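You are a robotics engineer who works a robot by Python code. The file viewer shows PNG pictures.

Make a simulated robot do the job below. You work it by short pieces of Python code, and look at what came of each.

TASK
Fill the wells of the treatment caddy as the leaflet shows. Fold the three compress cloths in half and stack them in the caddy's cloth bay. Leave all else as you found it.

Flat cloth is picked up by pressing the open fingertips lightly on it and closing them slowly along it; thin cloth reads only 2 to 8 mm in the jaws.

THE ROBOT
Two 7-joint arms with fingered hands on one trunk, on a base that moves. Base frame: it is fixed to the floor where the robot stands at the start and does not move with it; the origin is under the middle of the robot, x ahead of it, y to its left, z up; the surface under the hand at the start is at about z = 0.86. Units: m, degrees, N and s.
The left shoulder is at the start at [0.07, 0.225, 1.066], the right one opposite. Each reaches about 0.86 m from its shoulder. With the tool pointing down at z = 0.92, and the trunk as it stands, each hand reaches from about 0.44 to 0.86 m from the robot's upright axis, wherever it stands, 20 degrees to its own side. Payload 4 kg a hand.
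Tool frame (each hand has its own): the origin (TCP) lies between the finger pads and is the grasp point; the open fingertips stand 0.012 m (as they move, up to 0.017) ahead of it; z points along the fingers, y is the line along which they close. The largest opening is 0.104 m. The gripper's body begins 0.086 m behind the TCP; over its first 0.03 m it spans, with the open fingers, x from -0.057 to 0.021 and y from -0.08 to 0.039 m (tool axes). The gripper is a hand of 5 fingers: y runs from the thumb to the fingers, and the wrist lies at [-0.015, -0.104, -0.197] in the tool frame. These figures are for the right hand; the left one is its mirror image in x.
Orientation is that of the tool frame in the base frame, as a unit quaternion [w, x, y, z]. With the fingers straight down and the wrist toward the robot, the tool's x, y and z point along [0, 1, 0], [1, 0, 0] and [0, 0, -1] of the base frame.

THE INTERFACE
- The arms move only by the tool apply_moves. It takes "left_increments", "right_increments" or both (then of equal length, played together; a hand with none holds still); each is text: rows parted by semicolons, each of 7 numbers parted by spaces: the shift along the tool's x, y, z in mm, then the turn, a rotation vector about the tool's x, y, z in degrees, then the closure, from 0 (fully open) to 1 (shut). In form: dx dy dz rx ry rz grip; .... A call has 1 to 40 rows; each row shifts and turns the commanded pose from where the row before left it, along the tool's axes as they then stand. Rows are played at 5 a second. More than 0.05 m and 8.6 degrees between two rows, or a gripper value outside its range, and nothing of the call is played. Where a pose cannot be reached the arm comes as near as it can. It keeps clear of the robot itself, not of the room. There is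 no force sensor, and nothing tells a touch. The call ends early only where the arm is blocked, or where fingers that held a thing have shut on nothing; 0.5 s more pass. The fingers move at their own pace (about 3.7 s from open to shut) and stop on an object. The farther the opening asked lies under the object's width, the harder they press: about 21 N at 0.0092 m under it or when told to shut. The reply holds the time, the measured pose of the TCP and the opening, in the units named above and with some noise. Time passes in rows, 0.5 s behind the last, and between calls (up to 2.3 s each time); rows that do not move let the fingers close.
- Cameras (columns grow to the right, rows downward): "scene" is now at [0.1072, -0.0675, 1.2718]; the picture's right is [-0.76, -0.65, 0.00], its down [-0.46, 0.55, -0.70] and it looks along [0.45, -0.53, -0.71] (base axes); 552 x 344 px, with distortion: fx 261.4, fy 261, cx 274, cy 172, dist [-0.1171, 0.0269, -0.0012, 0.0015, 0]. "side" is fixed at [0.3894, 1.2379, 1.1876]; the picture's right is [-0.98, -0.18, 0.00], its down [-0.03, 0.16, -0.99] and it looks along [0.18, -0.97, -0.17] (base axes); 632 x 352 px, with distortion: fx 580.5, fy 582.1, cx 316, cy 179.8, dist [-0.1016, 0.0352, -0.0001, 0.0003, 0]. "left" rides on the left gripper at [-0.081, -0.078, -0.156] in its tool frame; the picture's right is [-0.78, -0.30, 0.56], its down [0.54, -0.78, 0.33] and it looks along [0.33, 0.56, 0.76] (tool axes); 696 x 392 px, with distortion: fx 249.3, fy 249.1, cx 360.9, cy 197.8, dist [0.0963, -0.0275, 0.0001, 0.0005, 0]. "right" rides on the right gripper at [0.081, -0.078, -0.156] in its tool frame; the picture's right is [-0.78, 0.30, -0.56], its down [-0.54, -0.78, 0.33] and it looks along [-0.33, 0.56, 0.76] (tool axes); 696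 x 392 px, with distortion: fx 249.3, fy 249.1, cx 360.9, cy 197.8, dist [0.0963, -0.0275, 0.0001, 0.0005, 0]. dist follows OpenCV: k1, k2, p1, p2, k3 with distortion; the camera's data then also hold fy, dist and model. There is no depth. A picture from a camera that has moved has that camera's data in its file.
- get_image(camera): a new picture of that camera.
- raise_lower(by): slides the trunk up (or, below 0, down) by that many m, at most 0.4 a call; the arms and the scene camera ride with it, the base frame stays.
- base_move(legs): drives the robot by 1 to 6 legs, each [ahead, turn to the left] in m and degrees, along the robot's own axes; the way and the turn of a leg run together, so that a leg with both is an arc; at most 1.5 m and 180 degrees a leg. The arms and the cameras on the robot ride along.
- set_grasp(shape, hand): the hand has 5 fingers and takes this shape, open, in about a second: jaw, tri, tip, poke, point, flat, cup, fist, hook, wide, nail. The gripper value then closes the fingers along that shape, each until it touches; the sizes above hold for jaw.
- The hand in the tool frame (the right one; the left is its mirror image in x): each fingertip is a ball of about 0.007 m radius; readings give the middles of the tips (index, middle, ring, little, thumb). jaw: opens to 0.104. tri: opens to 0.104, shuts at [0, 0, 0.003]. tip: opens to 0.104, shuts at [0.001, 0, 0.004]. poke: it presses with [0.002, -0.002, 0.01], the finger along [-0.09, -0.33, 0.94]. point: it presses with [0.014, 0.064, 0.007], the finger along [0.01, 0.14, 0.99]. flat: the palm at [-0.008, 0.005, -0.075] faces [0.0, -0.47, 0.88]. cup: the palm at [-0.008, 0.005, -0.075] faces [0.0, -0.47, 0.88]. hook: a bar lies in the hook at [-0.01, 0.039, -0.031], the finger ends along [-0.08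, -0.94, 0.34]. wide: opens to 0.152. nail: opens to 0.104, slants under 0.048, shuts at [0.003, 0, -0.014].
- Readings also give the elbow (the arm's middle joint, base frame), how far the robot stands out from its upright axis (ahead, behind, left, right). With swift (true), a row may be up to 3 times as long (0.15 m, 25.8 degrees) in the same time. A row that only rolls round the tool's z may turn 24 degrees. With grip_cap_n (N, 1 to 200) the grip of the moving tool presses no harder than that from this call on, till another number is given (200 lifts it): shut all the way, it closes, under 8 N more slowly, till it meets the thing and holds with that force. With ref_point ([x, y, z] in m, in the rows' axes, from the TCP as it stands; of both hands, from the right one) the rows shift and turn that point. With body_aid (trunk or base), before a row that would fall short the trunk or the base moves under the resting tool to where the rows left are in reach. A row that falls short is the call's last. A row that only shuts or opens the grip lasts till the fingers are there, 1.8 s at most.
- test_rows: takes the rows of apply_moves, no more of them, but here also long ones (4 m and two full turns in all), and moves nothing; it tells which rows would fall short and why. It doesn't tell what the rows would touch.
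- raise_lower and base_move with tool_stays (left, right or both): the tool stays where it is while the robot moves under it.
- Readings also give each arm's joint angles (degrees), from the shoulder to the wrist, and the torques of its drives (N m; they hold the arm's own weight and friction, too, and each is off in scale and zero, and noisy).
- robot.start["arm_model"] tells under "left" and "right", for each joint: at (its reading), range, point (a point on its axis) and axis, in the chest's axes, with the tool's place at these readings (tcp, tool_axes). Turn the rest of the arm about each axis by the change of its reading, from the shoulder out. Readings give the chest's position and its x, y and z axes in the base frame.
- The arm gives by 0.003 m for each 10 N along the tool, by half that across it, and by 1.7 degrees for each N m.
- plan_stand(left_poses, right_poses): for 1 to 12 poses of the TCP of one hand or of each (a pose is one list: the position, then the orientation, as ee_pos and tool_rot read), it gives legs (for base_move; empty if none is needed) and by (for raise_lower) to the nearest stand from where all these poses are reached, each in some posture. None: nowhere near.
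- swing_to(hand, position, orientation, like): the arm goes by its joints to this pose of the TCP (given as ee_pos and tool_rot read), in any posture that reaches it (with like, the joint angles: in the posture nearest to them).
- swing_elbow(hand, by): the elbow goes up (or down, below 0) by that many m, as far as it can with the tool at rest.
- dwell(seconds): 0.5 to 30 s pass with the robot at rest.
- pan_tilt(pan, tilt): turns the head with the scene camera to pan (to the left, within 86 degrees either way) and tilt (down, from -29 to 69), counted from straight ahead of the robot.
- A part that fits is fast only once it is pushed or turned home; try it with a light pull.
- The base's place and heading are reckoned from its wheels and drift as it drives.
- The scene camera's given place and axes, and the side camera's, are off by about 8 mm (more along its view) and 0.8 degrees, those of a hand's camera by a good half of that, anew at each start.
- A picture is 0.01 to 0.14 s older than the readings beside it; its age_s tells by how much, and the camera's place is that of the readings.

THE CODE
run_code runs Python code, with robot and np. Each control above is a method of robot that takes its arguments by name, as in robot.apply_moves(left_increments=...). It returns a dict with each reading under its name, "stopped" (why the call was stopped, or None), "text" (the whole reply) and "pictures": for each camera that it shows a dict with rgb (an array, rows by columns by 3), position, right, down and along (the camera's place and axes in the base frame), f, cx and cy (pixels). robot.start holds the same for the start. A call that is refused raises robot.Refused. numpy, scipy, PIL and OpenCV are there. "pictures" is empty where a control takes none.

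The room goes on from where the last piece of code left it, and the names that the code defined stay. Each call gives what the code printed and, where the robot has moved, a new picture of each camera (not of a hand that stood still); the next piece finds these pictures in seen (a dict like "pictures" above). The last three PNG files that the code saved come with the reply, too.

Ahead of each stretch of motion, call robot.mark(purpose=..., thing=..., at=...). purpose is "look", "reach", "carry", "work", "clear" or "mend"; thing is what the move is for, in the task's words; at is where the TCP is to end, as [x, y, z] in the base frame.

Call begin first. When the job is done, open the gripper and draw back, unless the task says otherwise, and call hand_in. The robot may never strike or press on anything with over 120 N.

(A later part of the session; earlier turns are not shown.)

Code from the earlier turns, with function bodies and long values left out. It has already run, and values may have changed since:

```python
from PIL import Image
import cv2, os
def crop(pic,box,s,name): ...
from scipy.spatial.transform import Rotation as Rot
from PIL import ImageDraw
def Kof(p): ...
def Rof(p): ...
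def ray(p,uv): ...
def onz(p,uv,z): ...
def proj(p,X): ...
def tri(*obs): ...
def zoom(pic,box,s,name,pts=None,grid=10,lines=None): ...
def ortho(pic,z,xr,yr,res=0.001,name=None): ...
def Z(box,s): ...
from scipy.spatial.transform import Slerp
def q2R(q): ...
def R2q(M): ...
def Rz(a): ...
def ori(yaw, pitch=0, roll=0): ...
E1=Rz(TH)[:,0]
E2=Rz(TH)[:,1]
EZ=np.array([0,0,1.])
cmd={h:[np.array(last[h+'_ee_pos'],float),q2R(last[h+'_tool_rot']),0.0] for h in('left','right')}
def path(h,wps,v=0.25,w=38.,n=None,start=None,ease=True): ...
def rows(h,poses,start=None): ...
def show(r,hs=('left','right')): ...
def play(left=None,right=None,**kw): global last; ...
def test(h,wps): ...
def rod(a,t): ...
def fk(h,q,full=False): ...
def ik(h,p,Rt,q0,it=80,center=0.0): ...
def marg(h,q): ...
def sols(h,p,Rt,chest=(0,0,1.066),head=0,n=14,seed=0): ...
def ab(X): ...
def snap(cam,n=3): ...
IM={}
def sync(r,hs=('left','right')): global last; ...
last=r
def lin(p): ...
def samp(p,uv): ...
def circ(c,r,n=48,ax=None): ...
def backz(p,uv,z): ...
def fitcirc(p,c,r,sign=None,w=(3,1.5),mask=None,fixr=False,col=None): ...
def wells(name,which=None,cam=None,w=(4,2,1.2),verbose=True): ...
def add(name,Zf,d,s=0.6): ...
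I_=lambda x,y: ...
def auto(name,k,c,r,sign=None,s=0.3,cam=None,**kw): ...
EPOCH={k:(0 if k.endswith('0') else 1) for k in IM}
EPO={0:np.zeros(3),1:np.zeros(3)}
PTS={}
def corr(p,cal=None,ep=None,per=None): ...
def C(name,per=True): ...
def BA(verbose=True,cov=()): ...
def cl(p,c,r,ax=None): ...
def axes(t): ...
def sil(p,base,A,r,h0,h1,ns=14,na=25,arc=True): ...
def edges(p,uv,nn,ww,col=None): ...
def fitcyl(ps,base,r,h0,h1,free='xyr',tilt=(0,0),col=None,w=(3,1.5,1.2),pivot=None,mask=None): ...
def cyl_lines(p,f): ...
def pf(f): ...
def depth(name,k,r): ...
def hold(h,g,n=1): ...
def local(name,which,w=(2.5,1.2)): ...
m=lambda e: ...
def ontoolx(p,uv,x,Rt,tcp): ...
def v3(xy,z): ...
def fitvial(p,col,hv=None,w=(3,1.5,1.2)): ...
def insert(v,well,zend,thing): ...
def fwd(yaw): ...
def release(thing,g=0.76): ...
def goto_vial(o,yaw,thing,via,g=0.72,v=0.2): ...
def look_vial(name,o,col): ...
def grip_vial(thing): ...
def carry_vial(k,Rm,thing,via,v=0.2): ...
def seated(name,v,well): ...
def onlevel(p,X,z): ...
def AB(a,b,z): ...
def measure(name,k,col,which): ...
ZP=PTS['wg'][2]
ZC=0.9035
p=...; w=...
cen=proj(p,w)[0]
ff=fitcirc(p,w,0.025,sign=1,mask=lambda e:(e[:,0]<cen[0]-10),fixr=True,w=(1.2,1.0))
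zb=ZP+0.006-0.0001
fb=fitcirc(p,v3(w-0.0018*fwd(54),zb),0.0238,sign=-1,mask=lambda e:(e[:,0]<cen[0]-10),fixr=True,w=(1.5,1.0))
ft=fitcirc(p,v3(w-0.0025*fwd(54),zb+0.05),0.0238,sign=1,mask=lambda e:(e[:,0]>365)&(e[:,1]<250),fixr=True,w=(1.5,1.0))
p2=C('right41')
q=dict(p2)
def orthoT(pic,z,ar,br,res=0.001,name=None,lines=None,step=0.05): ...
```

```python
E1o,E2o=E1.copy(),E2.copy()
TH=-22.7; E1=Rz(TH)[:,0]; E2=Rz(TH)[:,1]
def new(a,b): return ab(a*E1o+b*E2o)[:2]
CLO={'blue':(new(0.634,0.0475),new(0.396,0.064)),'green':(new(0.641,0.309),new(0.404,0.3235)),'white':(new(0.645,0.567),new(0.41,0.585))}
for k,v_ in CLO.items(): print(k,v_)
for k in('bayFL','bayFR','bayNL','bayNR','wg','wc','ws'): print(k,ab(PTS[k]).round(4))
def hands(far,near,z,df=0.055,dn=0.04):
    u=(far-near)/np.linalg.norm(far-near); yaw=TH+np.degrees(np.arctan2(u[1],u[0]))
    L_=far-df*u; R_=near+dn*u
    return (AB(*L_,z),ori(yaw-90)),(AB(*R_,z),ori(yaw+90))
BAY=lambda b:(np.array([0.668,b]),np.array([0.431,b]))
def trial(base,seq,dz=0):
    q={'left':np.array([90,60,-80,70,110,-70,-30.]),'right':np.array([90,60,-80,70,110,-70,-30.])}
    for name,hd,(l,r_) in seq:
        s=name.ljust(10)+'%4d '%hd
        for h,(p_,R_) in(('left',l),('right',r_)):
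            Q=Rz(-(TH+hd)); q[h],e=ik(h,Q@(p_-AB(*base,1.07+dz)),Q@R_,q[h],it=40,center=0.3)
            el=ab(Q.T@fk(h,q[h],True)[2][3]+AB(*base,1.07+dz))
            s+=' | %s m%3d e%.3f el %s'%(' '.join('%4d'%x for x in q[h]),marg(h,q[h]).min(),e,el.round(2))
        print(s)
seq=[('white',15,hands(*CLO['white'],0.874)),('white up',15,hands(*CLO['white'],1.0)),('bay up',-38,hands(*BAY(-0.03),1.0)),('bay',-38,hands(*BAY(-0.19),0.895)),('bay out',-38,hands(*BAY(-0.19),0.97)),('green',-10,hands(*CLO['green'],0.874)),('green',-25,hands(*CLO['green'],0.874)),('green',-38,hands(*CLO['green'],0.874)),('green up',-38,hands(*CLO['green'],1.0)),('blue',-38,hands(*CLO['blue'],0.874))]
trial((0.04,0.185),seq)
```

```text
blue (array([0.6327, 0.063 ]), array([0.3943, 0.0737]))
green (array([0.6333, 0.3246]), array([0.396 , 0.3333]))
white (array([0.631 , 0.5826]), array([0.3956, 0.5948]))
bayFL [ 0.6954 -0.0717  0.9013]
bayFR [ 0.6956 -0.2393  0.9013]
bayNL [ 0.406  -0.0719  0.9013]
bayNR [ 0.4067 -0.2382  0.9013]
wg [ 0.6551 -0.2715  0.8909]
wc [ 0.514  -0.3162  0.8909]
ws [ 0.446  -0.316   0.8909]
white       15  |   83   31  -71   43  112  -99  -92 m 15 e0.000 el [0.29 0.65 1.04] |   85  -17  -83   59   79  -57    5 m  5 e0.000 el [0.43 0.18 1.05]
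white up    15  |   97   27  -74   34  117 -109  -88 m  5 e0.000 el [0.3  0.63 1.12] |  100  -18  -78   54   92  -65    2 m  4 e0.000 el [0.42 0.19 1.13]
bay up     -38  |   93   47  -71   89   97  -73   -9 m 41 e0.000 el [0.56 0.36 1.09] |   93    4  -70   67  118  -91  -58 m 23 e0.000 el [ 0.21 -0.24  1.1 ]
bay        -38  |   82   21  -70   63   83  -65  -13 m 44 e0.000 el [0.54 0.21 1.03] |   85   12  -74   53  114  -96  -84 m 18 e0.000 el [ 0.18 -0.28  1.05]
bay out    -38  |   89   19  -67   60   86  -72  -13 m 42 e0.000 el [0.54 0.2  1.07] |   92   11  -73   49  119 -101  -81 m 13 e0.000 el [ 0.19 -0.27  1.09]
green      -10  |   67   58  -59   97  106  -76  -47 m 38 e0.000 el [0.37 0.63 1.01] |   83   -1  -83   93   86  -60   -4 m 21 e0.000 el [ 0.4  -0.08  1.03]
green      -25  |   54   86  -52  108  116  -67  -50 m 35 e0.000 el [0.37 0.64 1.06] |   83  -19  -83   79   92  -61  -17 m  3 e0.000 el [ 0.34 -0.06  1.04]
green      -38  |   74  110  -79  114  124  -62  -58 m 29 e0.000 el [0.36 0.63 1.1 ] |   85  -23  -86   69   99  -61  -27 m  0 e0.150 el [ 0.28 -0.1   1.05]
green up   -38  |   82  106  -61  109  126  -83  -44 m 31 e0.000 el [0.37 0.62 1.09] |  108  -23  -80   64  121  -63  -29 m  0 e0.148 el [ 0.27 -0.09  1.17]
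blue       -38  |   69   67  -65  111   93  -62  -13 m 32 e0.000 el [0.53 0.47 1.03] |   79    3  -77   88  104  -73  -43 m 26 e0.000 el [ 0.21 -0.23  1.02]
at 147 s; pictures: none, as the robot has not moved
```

```python
for base,h1,h2,dz in[((0.05,0.21),20,-40,0.03),((0.05,0.21),24,-36,0.06),((0.05,0.24),18,-40,0.05)]:
    print(base,dz)
    trial(base,[('white',h1,hands(*CLO['white'],0.874)),('white up',h1,hands(*CLO['white'],1.0)),('bay up',h2,hands(*BAY(-0.03),1.0)),('bay',h2,hands(*BAY(-0.19),0.895)),('bay out',h2,hands(*BAY(-0.19),0.97)),('green',-10,hands(*CLO['green'],0.874)),('blue',h2,hands(*CLO['blue'],0.874))],dz)
p=C('right41'); 
for uv in[(168,150),(150,105),(160,180)]: print([ab(onz(p,uv,z)).round(3) for z in(0.1,0.2,0.3)])
im=IM['right37']['rgb'].astype(float)/255
Image.fromarray((im**0.55*255).astype('u1')).crop((0,0,348,392)).resize((1044,1176),Image.BICUBIC).save('a.png')
```

```text
(0.05, 0.21) 0.03
white       20  |   80   23  -70   43  109  -96  -91 m 18 e0.000 el [0.29 0.66 1.06] |   81   -5  -84   75   70  -58   15 m 17 e0.000 el [0.48 0.18 1.05]
white up    20  |   93   21  -73   39  116 -105  -86 m  9 e0.000 el [0.3  0.65 1.13] |   95   -6  -79   73   83  -65   14 m 16 e0.000 el [0.48 0.19 1.14]
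bay up     -40  |   89   48  -71   92   94  -70   -5 m 44 e0.000 el [0.58 0.37 1.1 ] |   90    5  -71   68  117  -90  -62 m 24 e0.000 el [ 0.2  -0.23  1.11]
bay        -40  |   79   20  -69   62   80  -63  -12 m 43 e0.000 el [0.55 0.21 1.05] |   83   11  -74   48  112  -97  -90 m 17 e0.000 el [ 0.18 -0.25  1.07]
bay out    -40  |   85   19  -67   60   83  -69  -11 m 42 e0.000 el [0.55 0.2  1.09] |   90   10  -74   46  117 -102  -86 m 12 e0.000 el [ 0.18 -0.25  1.11]
green      -10  |   63   56  -59  100  102  -72  -44 m 42 e0.000 el [0.38 0.65 1.02] |   78    3  -84   99   81  -59   -3 m 26 e0.000 el [ 0.4  -0.08  1.04]
blue       -40  |   61   65  -60  112   86  -60  -10 m 31 e0.000 el [0.54 0.47 1.03] |   75    4  -77   88  102  -74  -47 m 27 e0.000 el [ 0.2  -0.22  1.02]
(0.05, 0.21) 0.06
white       24  |   79   13  -69   31  105  -96  -98 m 18 e0.000 el [0.29 0.63 1.08] |   77    0  -84   79   65  -57   18 m 23 e0.000 el [0.49 0.18 1.06]
white up    24  |   91   13  -70   30  111 -105  -91 m  9 e0.000 el [0.3  0.63 1.14] |   91    0  -79   79   78  -65   18 m 22 e0.000 el [0.5  0.19 1.14]
bay up     -36  |   84   42  -70   89   90  -69   -7 m 45 e0.000 el [0.57 0.37 1.11] |   86   12  -71   75  114  -88  -60 m 26 e0.000 el [ 0.21 -0.25  1.12]
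bay        -36  |   76   12  -69   55   79  -61  -17 m 35 e0.000 el [0.53 0.21 1.06] |   79   18  -74   55  111  -94  -88 m 20 e0.000 el [ 0.18 -0.27  1.08]
bay out    -36  |   83   12  -67   55   81  -67  -15 m 35 e0.000 el [0.53 0.2  1.1 ] |   86   18  -74   55  116  -98  -84 m 16 e0.000 el [ 0.18 -0.27  1.12]
green      -10  |   59   55  -59   99  100  -70  -46 m 44 e0.000 el [0.38 0.65 1.04] |   74    3  -84   98   77  -59   -4 m 26 e0.000 el [ 0.39 -0.08  1.04]
blue       -36  |   58   57  -60  108   82  -60  -12 m 35 e0.000 el [0.53 0.47 1.04] |   71    9  -78   91   98  -72  -46 m 32 e0.000 el [ 0.21 -0.23  1.03]
(0.05, 0.24) 0.05
white       18  |   76   27  -70   52  109  -91  -86 m 23 e0.000 el [0.29 0.7  1.06] |   78   -2  -84   80   68  -57   15 m 20 e0.000 el [0.48 0.18 1.06]
white up    18  |   90   26  -72   51  116  -99  -80 m 15 e0.000 el [0.29 0.7  1.13] |   92   -3  -79   79   81  -64   15 m 19 e0.000 el [0.49 0.19 1.14]
bay up     -40  |   87   43  -72   88   91  -68   -5 m 46 e0.000 el [0.58 0.37 1.11] |   88    7  -72   67  116  -91  -66 m 23 e0.000 el [ 0.2  -0.21  1.12]
bay        -40  |   78   13  -69   52   79  -61  -16 m 36 e0.000 el [0.53 0.21 1.06] |   82    9  -74   39  110  -99  -97 m 15 e0.000 el [ 0.19 -0.21  1.08]
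bay out    -40  |   84   13  -66   51   81  -68  -15 m 36 e0.000 el [0.53 0.2  1.1 ] |   89    9  -74   38  115 -104  -93 m 10 e0.000 el [ 0.19 -0.21  1.12]
green      -10  |   62   52  -60   99   98  -70  -42 m 44 e0.000 el [0.39 0.66 1.03] |   74    8  -83  102   79  -60   -5 m 31 e0.000 el [ 0.39 -0.08  1.04]
blue       -40  |   60   59  -61  109   82  -60   -8 m 34 e0.000 el [0.55 0.47 1.04] |   73    7  -77   87  101  -75  -52 m 30 e0.000 el [ 0.19 -0.2   1.03]
[array([0.224, 0.104, 0.1  ]), array([0.245, 0.055, 0.2  ]), array([0.265, 0.006, 0.3  ])]
[array([0.123, 0.239, 0.1  ]), array([0.154, 0.176, 0.2  ]), array([0.185, 0.113, 0.3  ])]
[array([ 0.246, -0.005,  0.1  ]), array([ 0.265, -0.043,  0.2  ]), array([ 0.283, -0.081,  0.3  ])]
at 147 s; pictures: a.png
```

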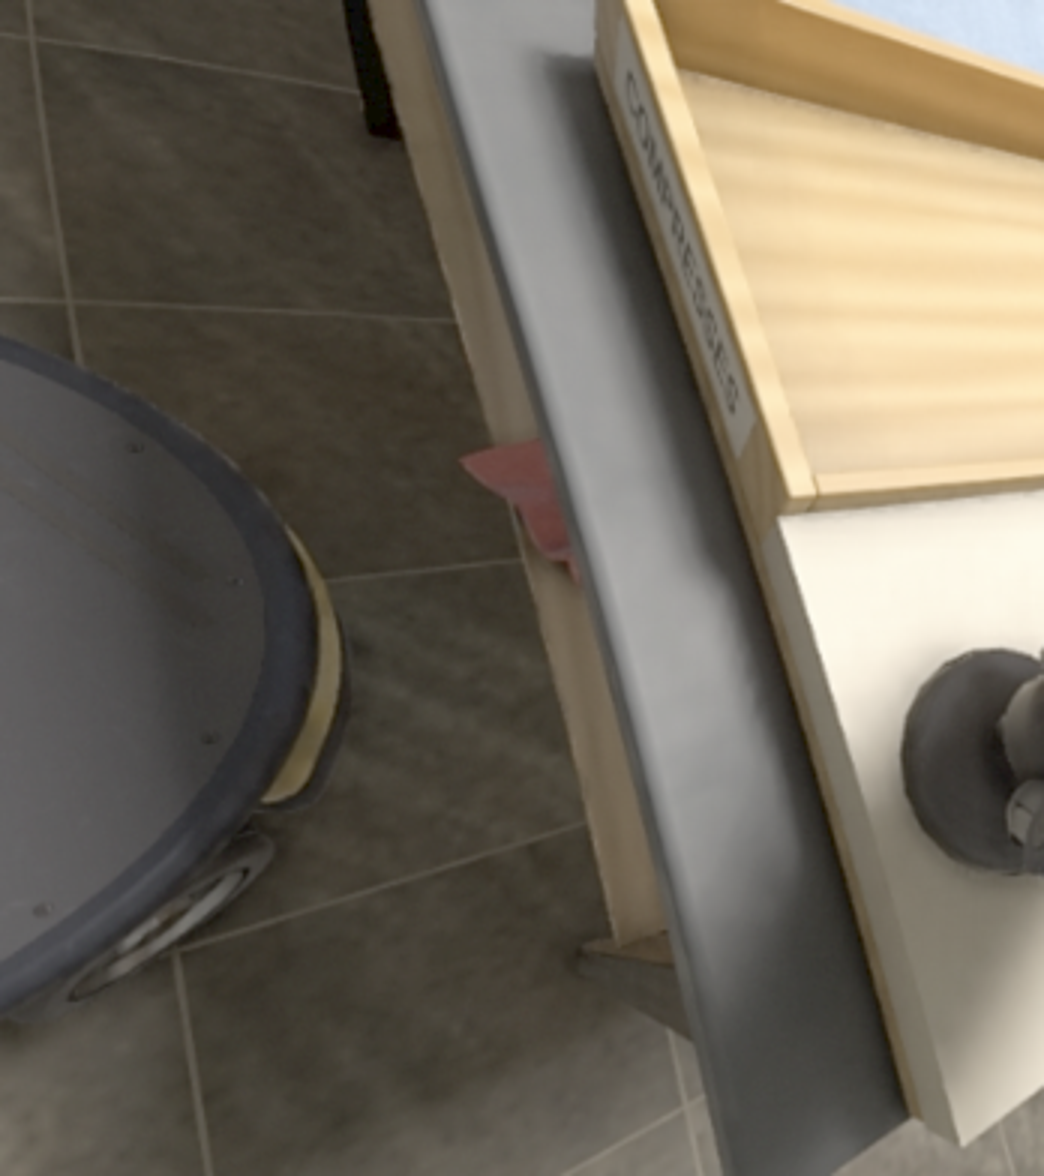

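```python
release('cup',0.38); print(last['right_fingertips'])
r=robot.raise_lower(by=0.06); sync(r); print(r['right_ee_pos'],r['left_ee_pos'],r['chest position'],r['stopped'])
IM['scene7']=snap('scene',4); IM['right42']=snap('right',3)
robot.mark(purpose='look',thing='way to the cloths',at=list(cmd['right'][0]))
r=robot.pan_tilt(pan=55,tilt=38); sync(r)
zoom(IM['scene7'],(225,60,425,220),6,'a.png',grid=0)
BASE=np.array([0.045,0.22]); H1=20
hd0=last['robot x, y, heading'][2]; b0=np.r_[last['robot x, y, heading'][:2],0]
def ride(pose,fr,to):
    # pose at stand fr=(xyz,heading) -> the same pose relative to the body at stand to
    Q=Rz(to[1]-fr[1]); return Q@(pose[0]-fr[0])+to[0],Q@pose[1]
hl,hr=hands(*CLO['white'],1.0)
hl0=ride(hl,(AB(*BASE,0),TH+H1),(b0,hd0)); hr0=ride(hr,(AB(*BASE,0),TH+H1),(b0,hd0)); print(ab(hl0[0]),ab(hr0[0]))
ch=np.array(last['chest position']); q0=np.array(last['left_joint angles'])
qt,e=ik('left',Rz(-hd0)@(hl0[0]-ch),Rz(-hd0)@hl0[1],[88,22,-72,45,113,-102,-86],center=0.3); print(qt,e)
for s in np.linspace(0,1,9):
    p_,Rm,pts,_=fk('left',q0+(qt-q0)*s,True); print(ab(Rz(hd0)@p_+ch).round(2),ab(Rz(hd0)@(p_+Rm@[-0.081,-0.078,-0.156])+ch).round(2),ab(Rz(hd0)@pts[3]+ch).round(2))
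```

```text
t 148.7 stopped None chest z 1.0702
right [0.3539, -0.4891, 0.9143] err mm [ 0.3 -0.5  0.5] deg [ 0.07 -0.14  0.25] gap 0.0654 q [87.7, 122.1, -81.8, 104.5, 125.7, -78.0, -63.6] elb [0.001, -0.523, 1.08]
[[0.008, 0.0382, 0.0043], [-0.0085, 0.0403, 0.0038], [-0.025, -0.0064, -0.0578], [-0.0364, -0.0079, -0.0629], [0.0002, -0.04, 0.0024]]
[0.3538, -0.4885, 0.9734] [0.5302, 0.261, 1.1088] [0.0004, -0.0002, 1.1298] None
[0.4399 0.4706 1.    ] [0.3011 0.4476 1.    ]
[  90.3418   21.8139  -72.3907   41.6151  114.6172 -102.212   -86.3191] 3.4198626096002745e-13
[0.39 0.44 1.11] [0.37 0.33 1.27] [0.02 0.53 1.23]
[0.44 0.33 1.15] [0.39 0.34 1.33] [0.04 0.53 1.23]
[0.5  0.29 1.26] [0.41 0.41 1.38] [0.06 0.52 1.22]
[0.55 0.36 1.37] [0.42 0.5  1.39] [0.07 0.52 1.21]
[0.58 0.5  1.39] [0.42 0.58 1.32] [0.09 0.51 1.19]
[0.59 0.63 1.29] [0.41 0.61 1.23] [0.11 0.51 1.18]
[0.56 0.66 1.14] [0.39 0.58 1.16] [0.12 0.5  1.17]
[0.51 0.58 1.02] [0.36 0.54 1.14] [0.13 0.49 1.15]
[0.44 0.47 1.  ] [0.35 0.53 1.16] [0.15 0.48 1.14]
at 152 s; pictures: scene, right, left, side, a.png
```

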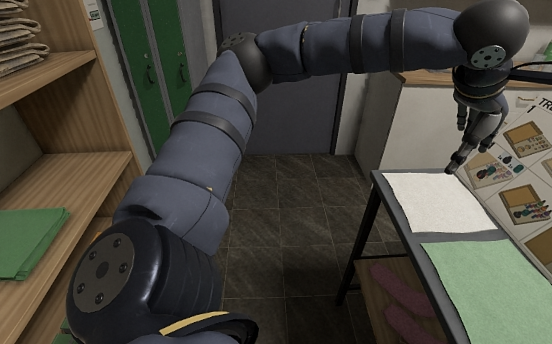

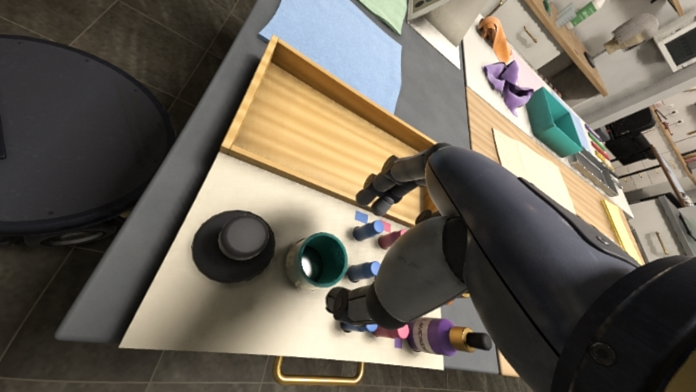

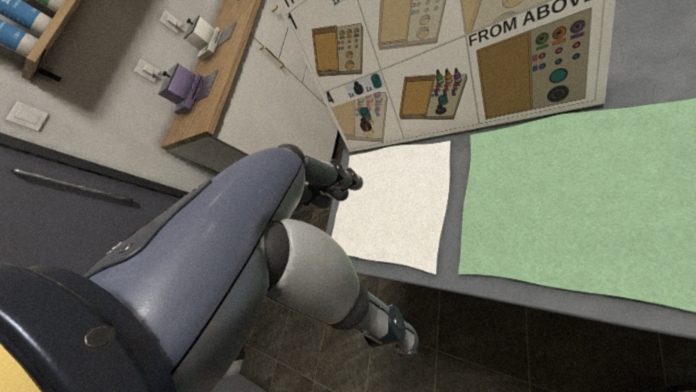

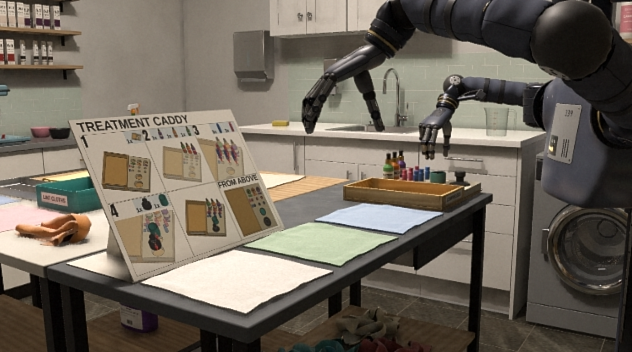

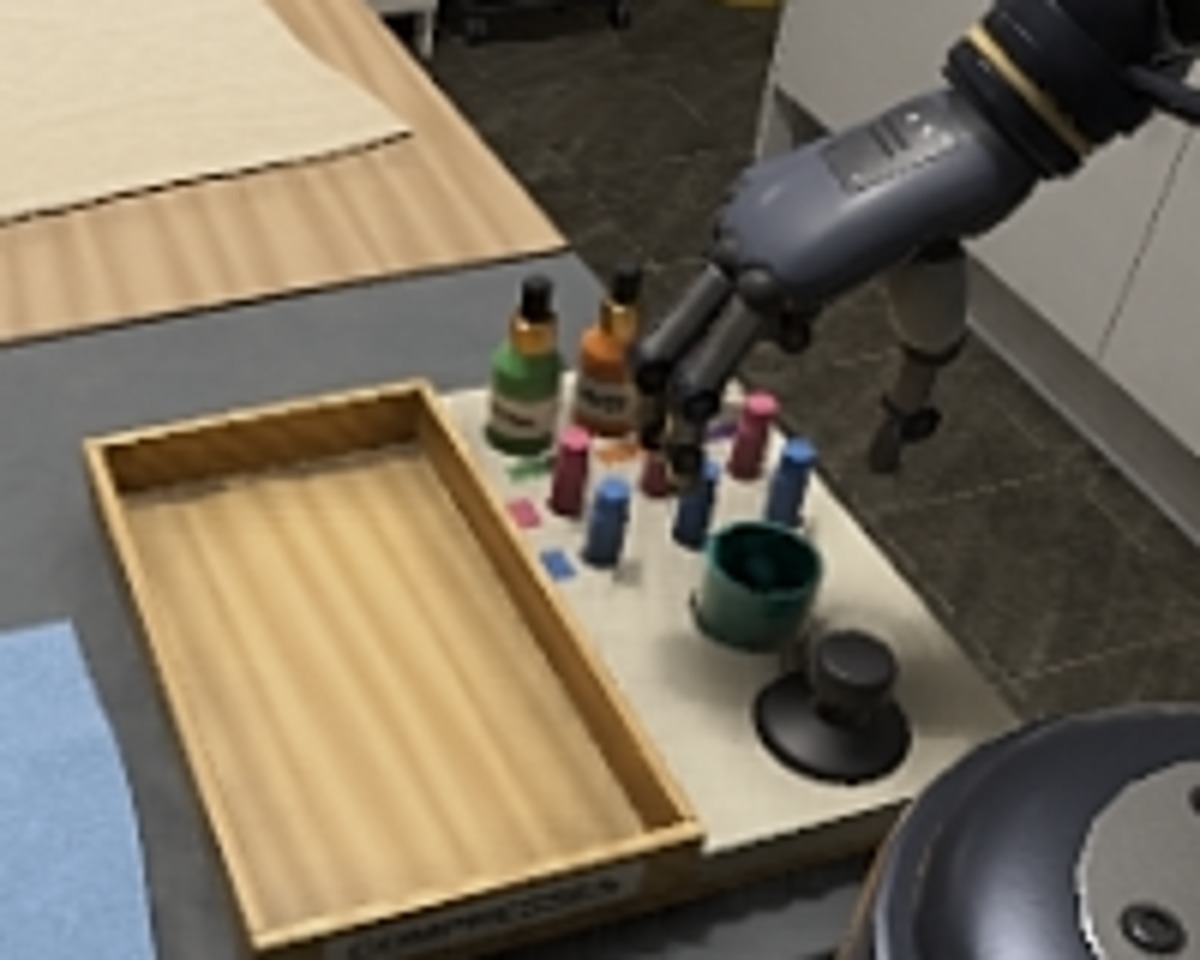

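```python
IM['scene8']=snap('scene',6); p=C('scene8'); print(ab(p['position']))
q=dict(p); q['rgb']=((p['rgb']/255.)**0.65*255).astype('u1')
zoom(q,(0,0,300,344),4,'a.png')
for n,uv in dict(door_l=(252,153),door_r=(335,152),panel_top=(75,0),panel_mid=(135,150),sh1=(0,83),sh1b=(93,57),sh2=(131,155),leg=(337,303)).items():
    d=ab(ray(p,uv)); print(n,d.round(3),'bearing',np.degrees(np.arctan2(d[1],d[0])).round(1),'floor',ab(onz(p,uv,0)).round(2))
im=IM['right42']['rgb'].astype(float)/255
Image.fromarray((im**0.5*255).astype('u1')).resize((1392,784),Image.BICUBIC).save('b.png')
```

```text
[0.0477 0.11   1.3502]
door_l [-0.052  0.829 -0.557] bearing 93.6 floor [-0.08  2.12  0.  ]
door_r [ 0.258  0.8   -0.542] bearing 72.1 floor [0.69 2.1  0.  ]
panel_top [-0.534  0.845 -0.026] bearing 122.3 floor [-27.64  43.88   0.  ]
panel_mid [-0.454  0.751 -0.48 ] bearing 121.1 floor [-1.23  2.22  0.  ]
sh1 [-0.719  0.667 -0.196] bearing 137.2 floor [-4.92  4.71  0.  ]
sh1b [-0.53   0.828 -0.182] bearing 122.6 floor [-3.89  6.27  0.  ]
sh2 [-0.466  0.737 -0.49 ] bearing 122.3 floor [-1.24  2.14  0.  ]
leg [ 0.231  0.393 -0.89 ] bearing 59.6 floor [0.4  0.71 0.  ]
at 152 s; pictures: a.png, b.png
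```

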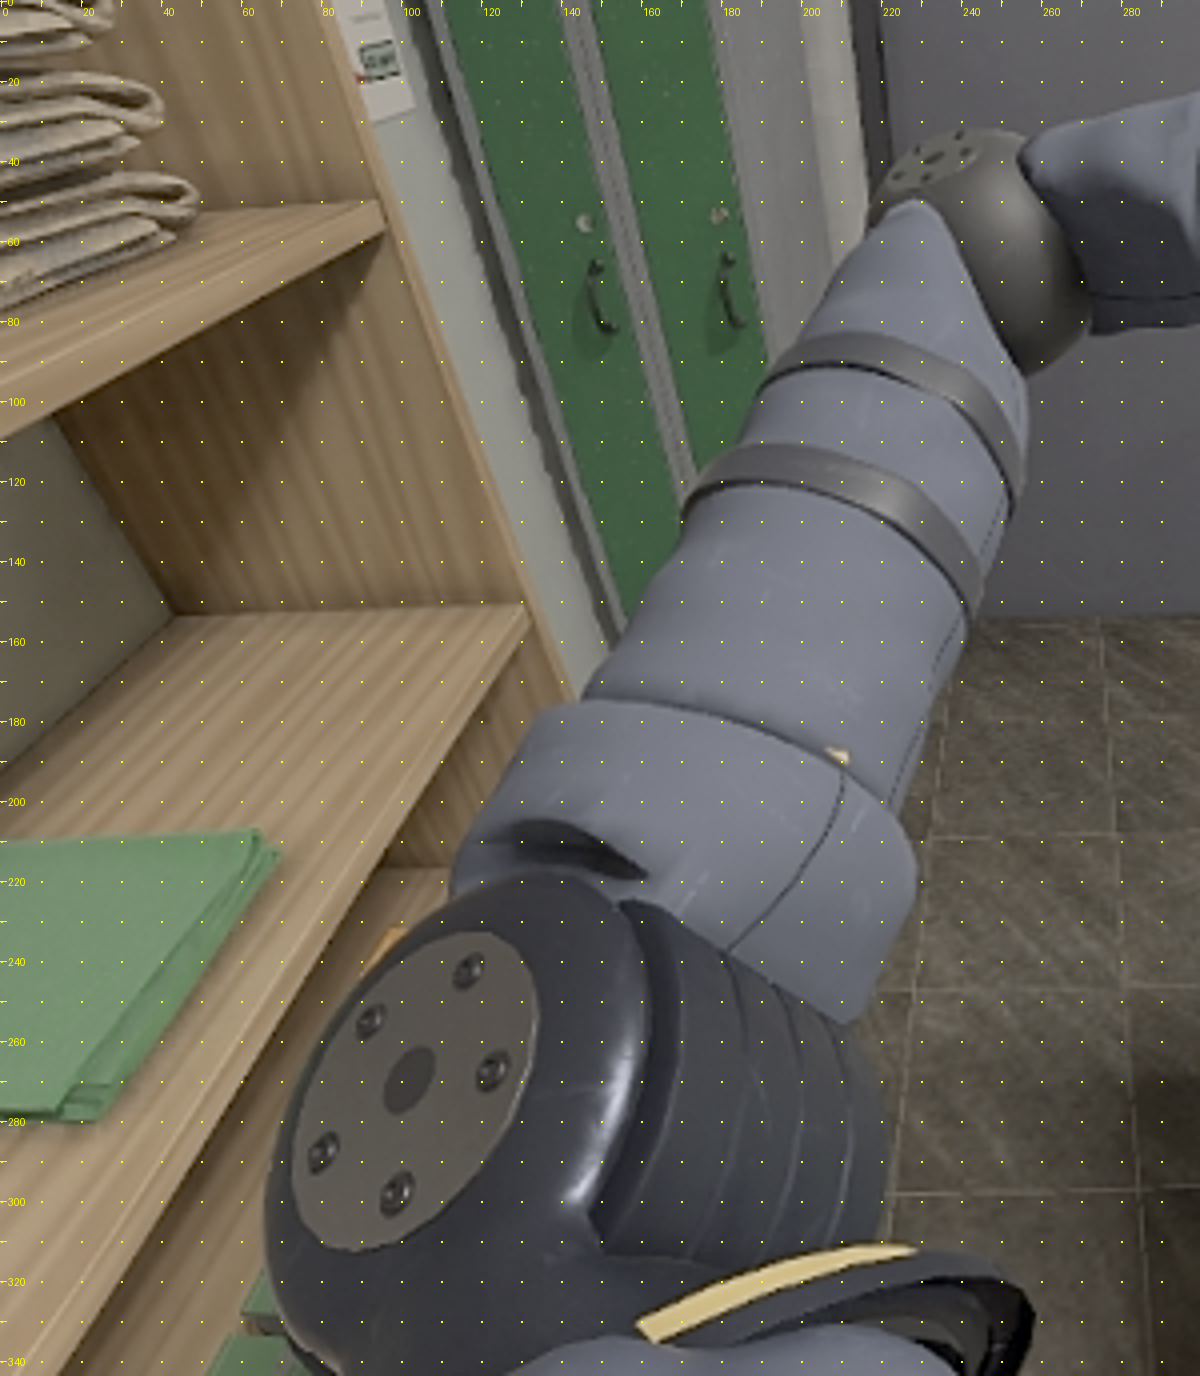

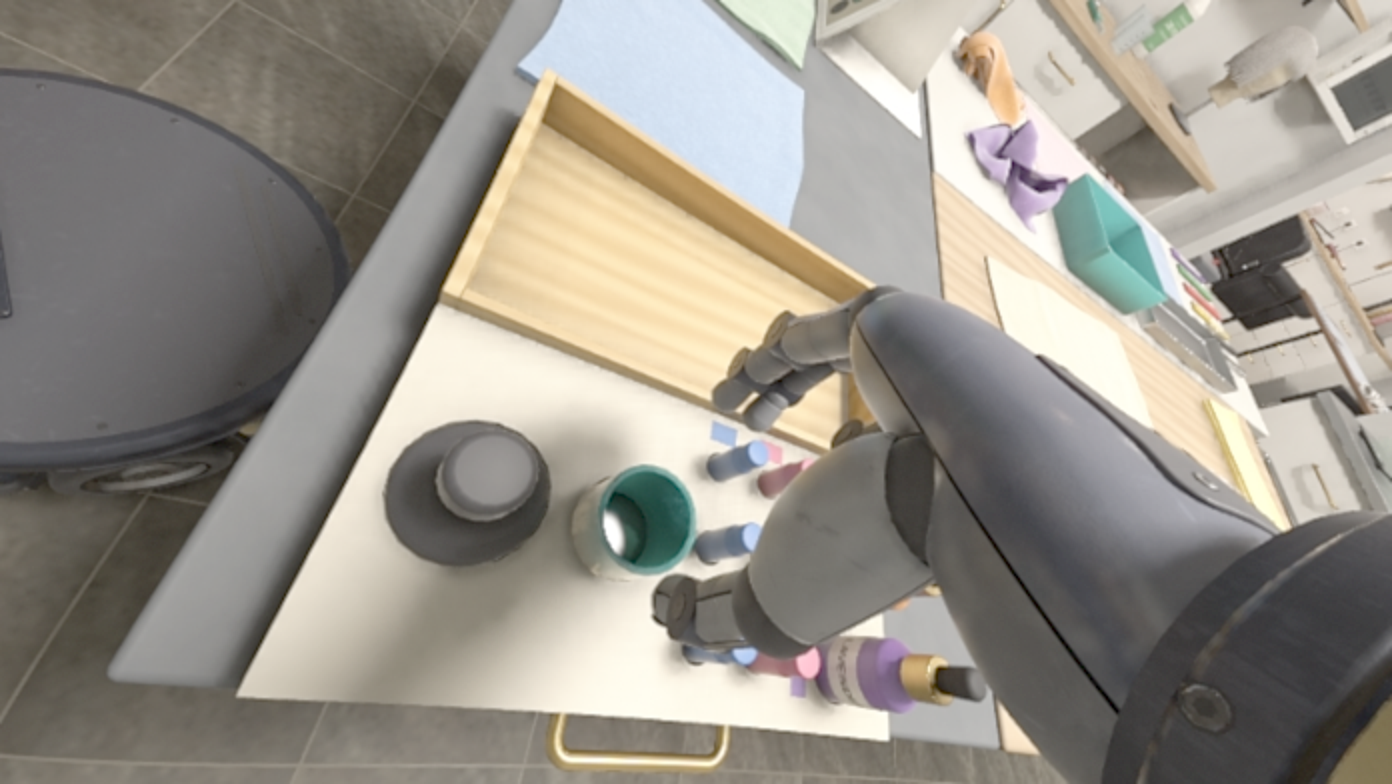

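```python
robot.mark(purpose='reach',thing='white cloth',at=list(hl[0]))
r=robot.swing_to(hand='left',position=list(hl0[0]),orientation=R2q(hl0[1]),like=list(qt)); last=r
cmd['left']=[hl0[0],hl0[1],0.0]; show(r,['left'])
r=robot.set_grasp(shape='jaw',hand='right'); cmd['right'][2]=0.0; print(r['right_fingertips'])
c=cmd['right'][0]; G0=0.58
pr=path('right',[(AB(0.50,-0.2,1.005),ori(TH+80),0.1),(AB(0.44,0.12,1.01),ori(TH+88),0.4),(hr0[0],hr0[1],G0)],v=0.25)
pl=[(hl0[0],hl0[1],G0*min(1,(i+1)/12)) for i in range(len(pr))]
tr=robot.test_rows(right_increments=rows('right',pr),left_increments=rows('left',pl))['text']; print(tr)
if tr.startswith('every'):
    robot.mark(purpose='reach',thing='white cloth',at=list(hr[0]))
    play(left=pl,right=pr); print(last['left_fingertips'],last['right_fingertips'],last['stands out'])
```

```text
t 158.1 stopped None chest z 1.1311
left [0.588, 0.2644, 0.9999] err mm [ 0.6 -0.  -0.1] deg [-0.23  0.03 -0.16] gap 0.1037 q [90.4, 21.5, -72.7, 41.0, 114.9, -102.2, -86.9] elb [0.322, 0.389, 1.139]
[[0.0066, 0.0581, 0.0032], [-0.0111, 0.0586, 0.0041], [-0.0275, 0.0515, 0.002], [-0.0434, 0.0465, -0.0138], [-0.0004, -0.059, 0.0027]]
every row is in reach
left fingertips at the last pose, as now bent (base frame): [[0.568, 0.209, 0.997], [0.585, 0.204, 0.996], [0.601, 0.2, 1.0], [0.616, 0.199, 1.019], [0.601, 0.322, 0.998]]
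right fingertips at the last pose, as now bent (base frame): [[0.461, 0.354, 0.995], [0.478, 0.351, 0.994], [0.493, 0.342, 0.997], [0.508, 0.334, 1.014], [0.44, 0.238, 0.997]]
t 163.7 stopped None chest z 1.1291
left [0.5879, 0.2638, 0.9996] err mm [ 0.5 -0.6 -0.4] deg [-0.1   0.13 -0.05] gap 0.0432 q [90.5, 21.5, -72.7, 41.1, 114.9, -102.3, -86.5] elb [0.322, 0.389, 1.138]
right [0.4541, 0.2955, 0.9983] err mm [ 3.6 -1.2 -1.7] deg [-0.21  0.14 -0.27] gap 0.0445 q [94.1, -3.4, -83.0, 76.1, 83.4, -61.9, 15.0] elb [0.423, -0.115, 1.155]
[[-0.0059, 0.029, 0.0042], [0.0114, 0.0291, 0.004], [0.0272, 0.0294, -0.0004], [0.0417, 0.0321, -0.012], [0.0001, -0.0291, 0.0032]] [[0.006, 0.0295, 0.0036], [-0.0106, 0.0294, 0.0035], [-0.0269, 0.0289, -0.0002], [-0.0432, 0.0306, -0.0122], [0.0002, -0.0301, 0.0033]] [0.74, 0.27, 0.4, 0.31]
at 164 s; pictures: scene, right, left, side
```

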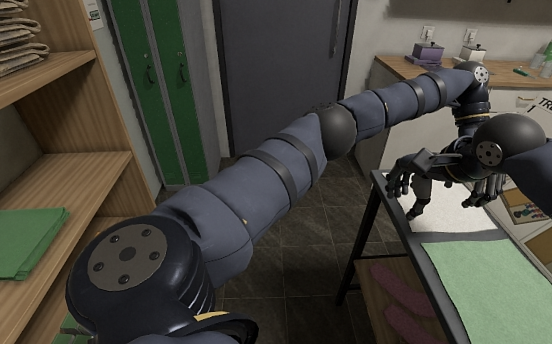

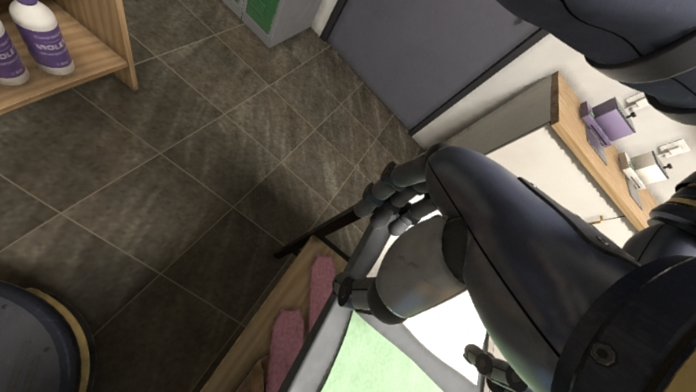

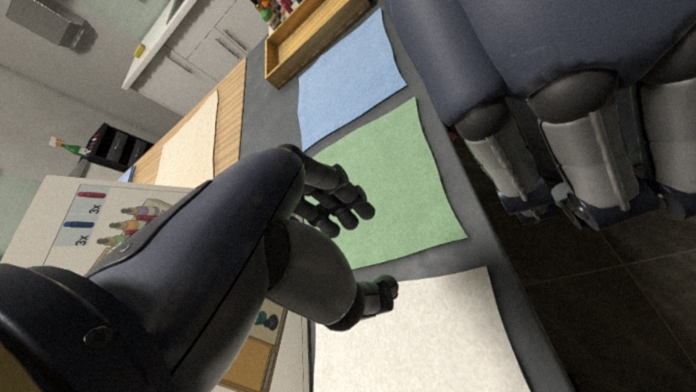

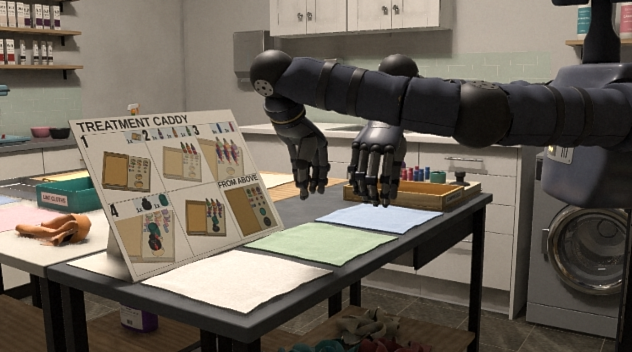

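```python
cmd['right'][1]=Rot.from_rotvec([-0.15,0.1,-0.26],degrees=True).as_matrix()@cmd['right'][1]; cmd['right'][0]=np.array(last['right_ee_pos'])
IM['right43']=snap('right',3); p=C('right43'); IM['left4']=snap('left',4); IM['scene9']=snap('scene',4)
print('shelf foot',ab(onz(p,(137,90),0)))
el=np.array(last['left_elbow']); hd0=last['robot x, y, heading'][2]; print(last['robot x, y, heading'])
print('left elbow at the turn',ab(Rz(78.4+TH-hd0)@el))
q=dict(p); q['rgb']=((p['rgb']/255.)**0.65*255).astype('u1'); zoom(q,(0,0,240,200),5,'a.png')
```

```text
shelf foot [-0.432   0.9028  0.    ]
[-0.0004, -0.0002, 9.7]
left elbow at the turn [-0.2455  0.4413  1.138 ]
at 164 s; pictures: a.png
```

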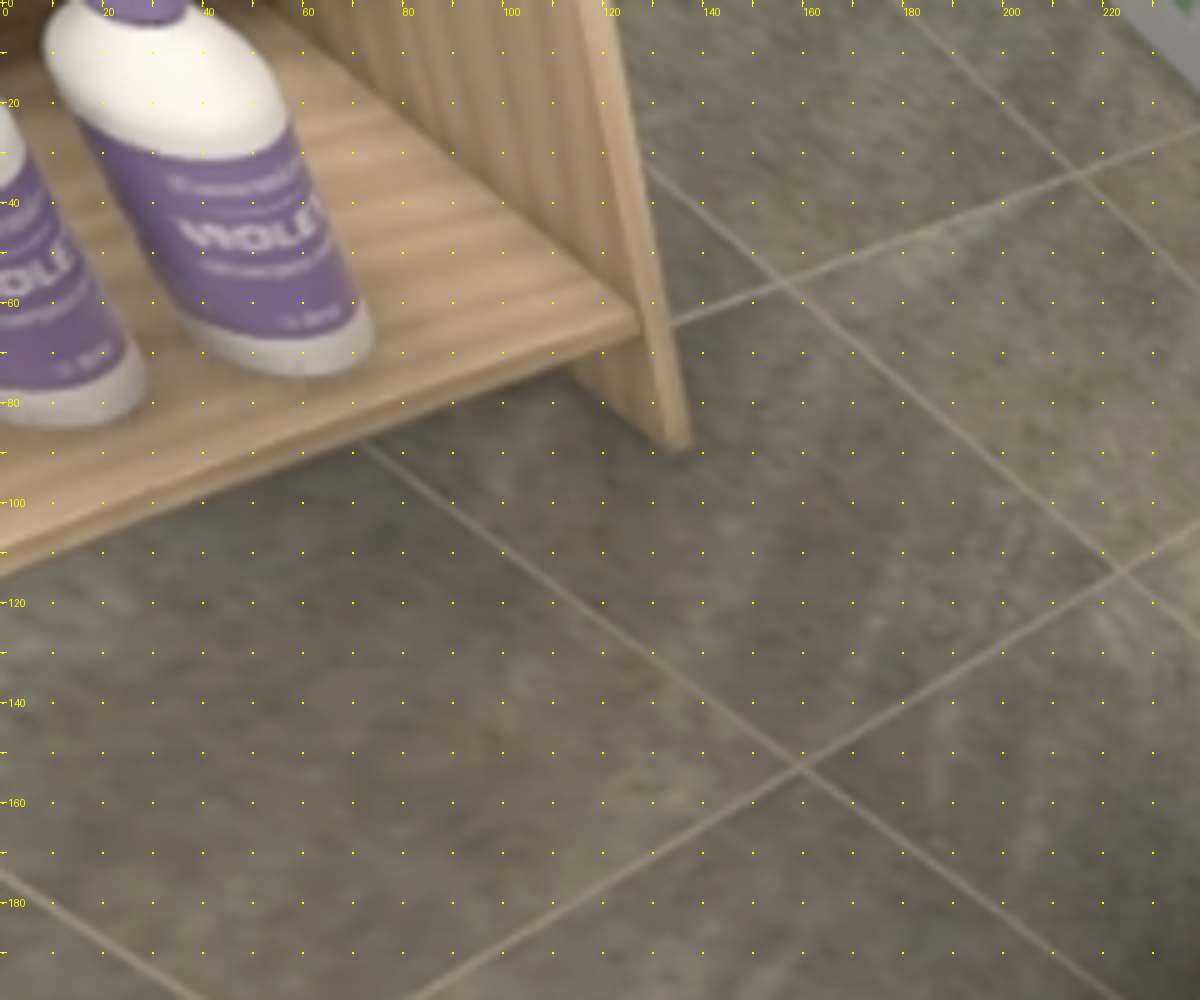

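```python
def chest_yaw(r): a=np.array(r['chest axes']); return np.degrees(np.arctan2(a[0,1]-a[1,0],a[0,0]+a[1,1]))
def drive(legs,**kw):
    global last
    y0=last['robot x, y, heading'][2]; r=robot.base_move(legs=legs,**kw); last=r; y1=r['robot x, y, heading'][2]
    for h in('left','right'):
        Rn=Rz(y1-y0)@cmd[h][1]; Rm=q2R(r[h+'_tool_rot'])
        cmd[h]=[np.array(r[h+'_ee_pos'],float),Slerp([0,1],Rot.from_matrix([Rn,Rm]))(0.4).as_matrix(),cmd[h][2]]
    print('base',r['robot x, y, heading'],'table',ab(np.r_[r['robot x, y, heading'][:2],0])[:2].round(3),round(y1-TH,1),'stopped',r['stopped']); show(r)
    if r['stopped']: print(r['text'])
    return r
robot.mark(purpose='reach',thing='white cloth',at=list(hr[0]))
drive([[0,46.0],[0.2246,0],[0,-58.4]])
r=robot.pan_tilt(pan=12,tilt=46)
for c_ in('left','right','scene'): IM[c_+'W0']=snap(c_,4); EPOCH[c_+'W0']=2
EPO[2]=np.zeros(3)
ls=[[tuple(CLO['white'][0]),tuple(CLO['white'][1])]]
orthoT(C('leftW0'),0.864,(0.35,0.70),(0.25,0.78),0.0005,'a.png',lines=ls)
orthoT(C('rightW0'),0.864,(0.35,0.70),(0.25,0.78),0.0005,'b.png',lines=ls)
orthoT(C('sceneW0'),0.864,(0.35,0.70),(0.0,0.78),0.0005,'c.png',lines=ls)
```

```text
base [0.1286, 0.1822, -2.5] table [0.048 0.218] 20.2 stopped None
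t 170.3 stopped None chest z 1.1291
left [0.7597, 0.3153, 0.9994] err mm [0. 0. 0.] deg [-0.07  0.02 -0.17] gap 0.0432 q [90.4, 21.6, -72.4, 41.4, 114.7, -102.3, -86.4] elb [0.528, 0.494, 1.137]
right [0.6361, 0.3749, 0.998] err mm [0. 0. 0.] deg [-0.04  0.02 -0.16] gap 0.0445 q [93.9, -3.4, -82.9, 76.2, 83.3, -62.0, 15.0] elb [0.518, -0.021, 1.154]
at 172 s; pictures: scene, right, left, side, a.png, b.png, c.png
```

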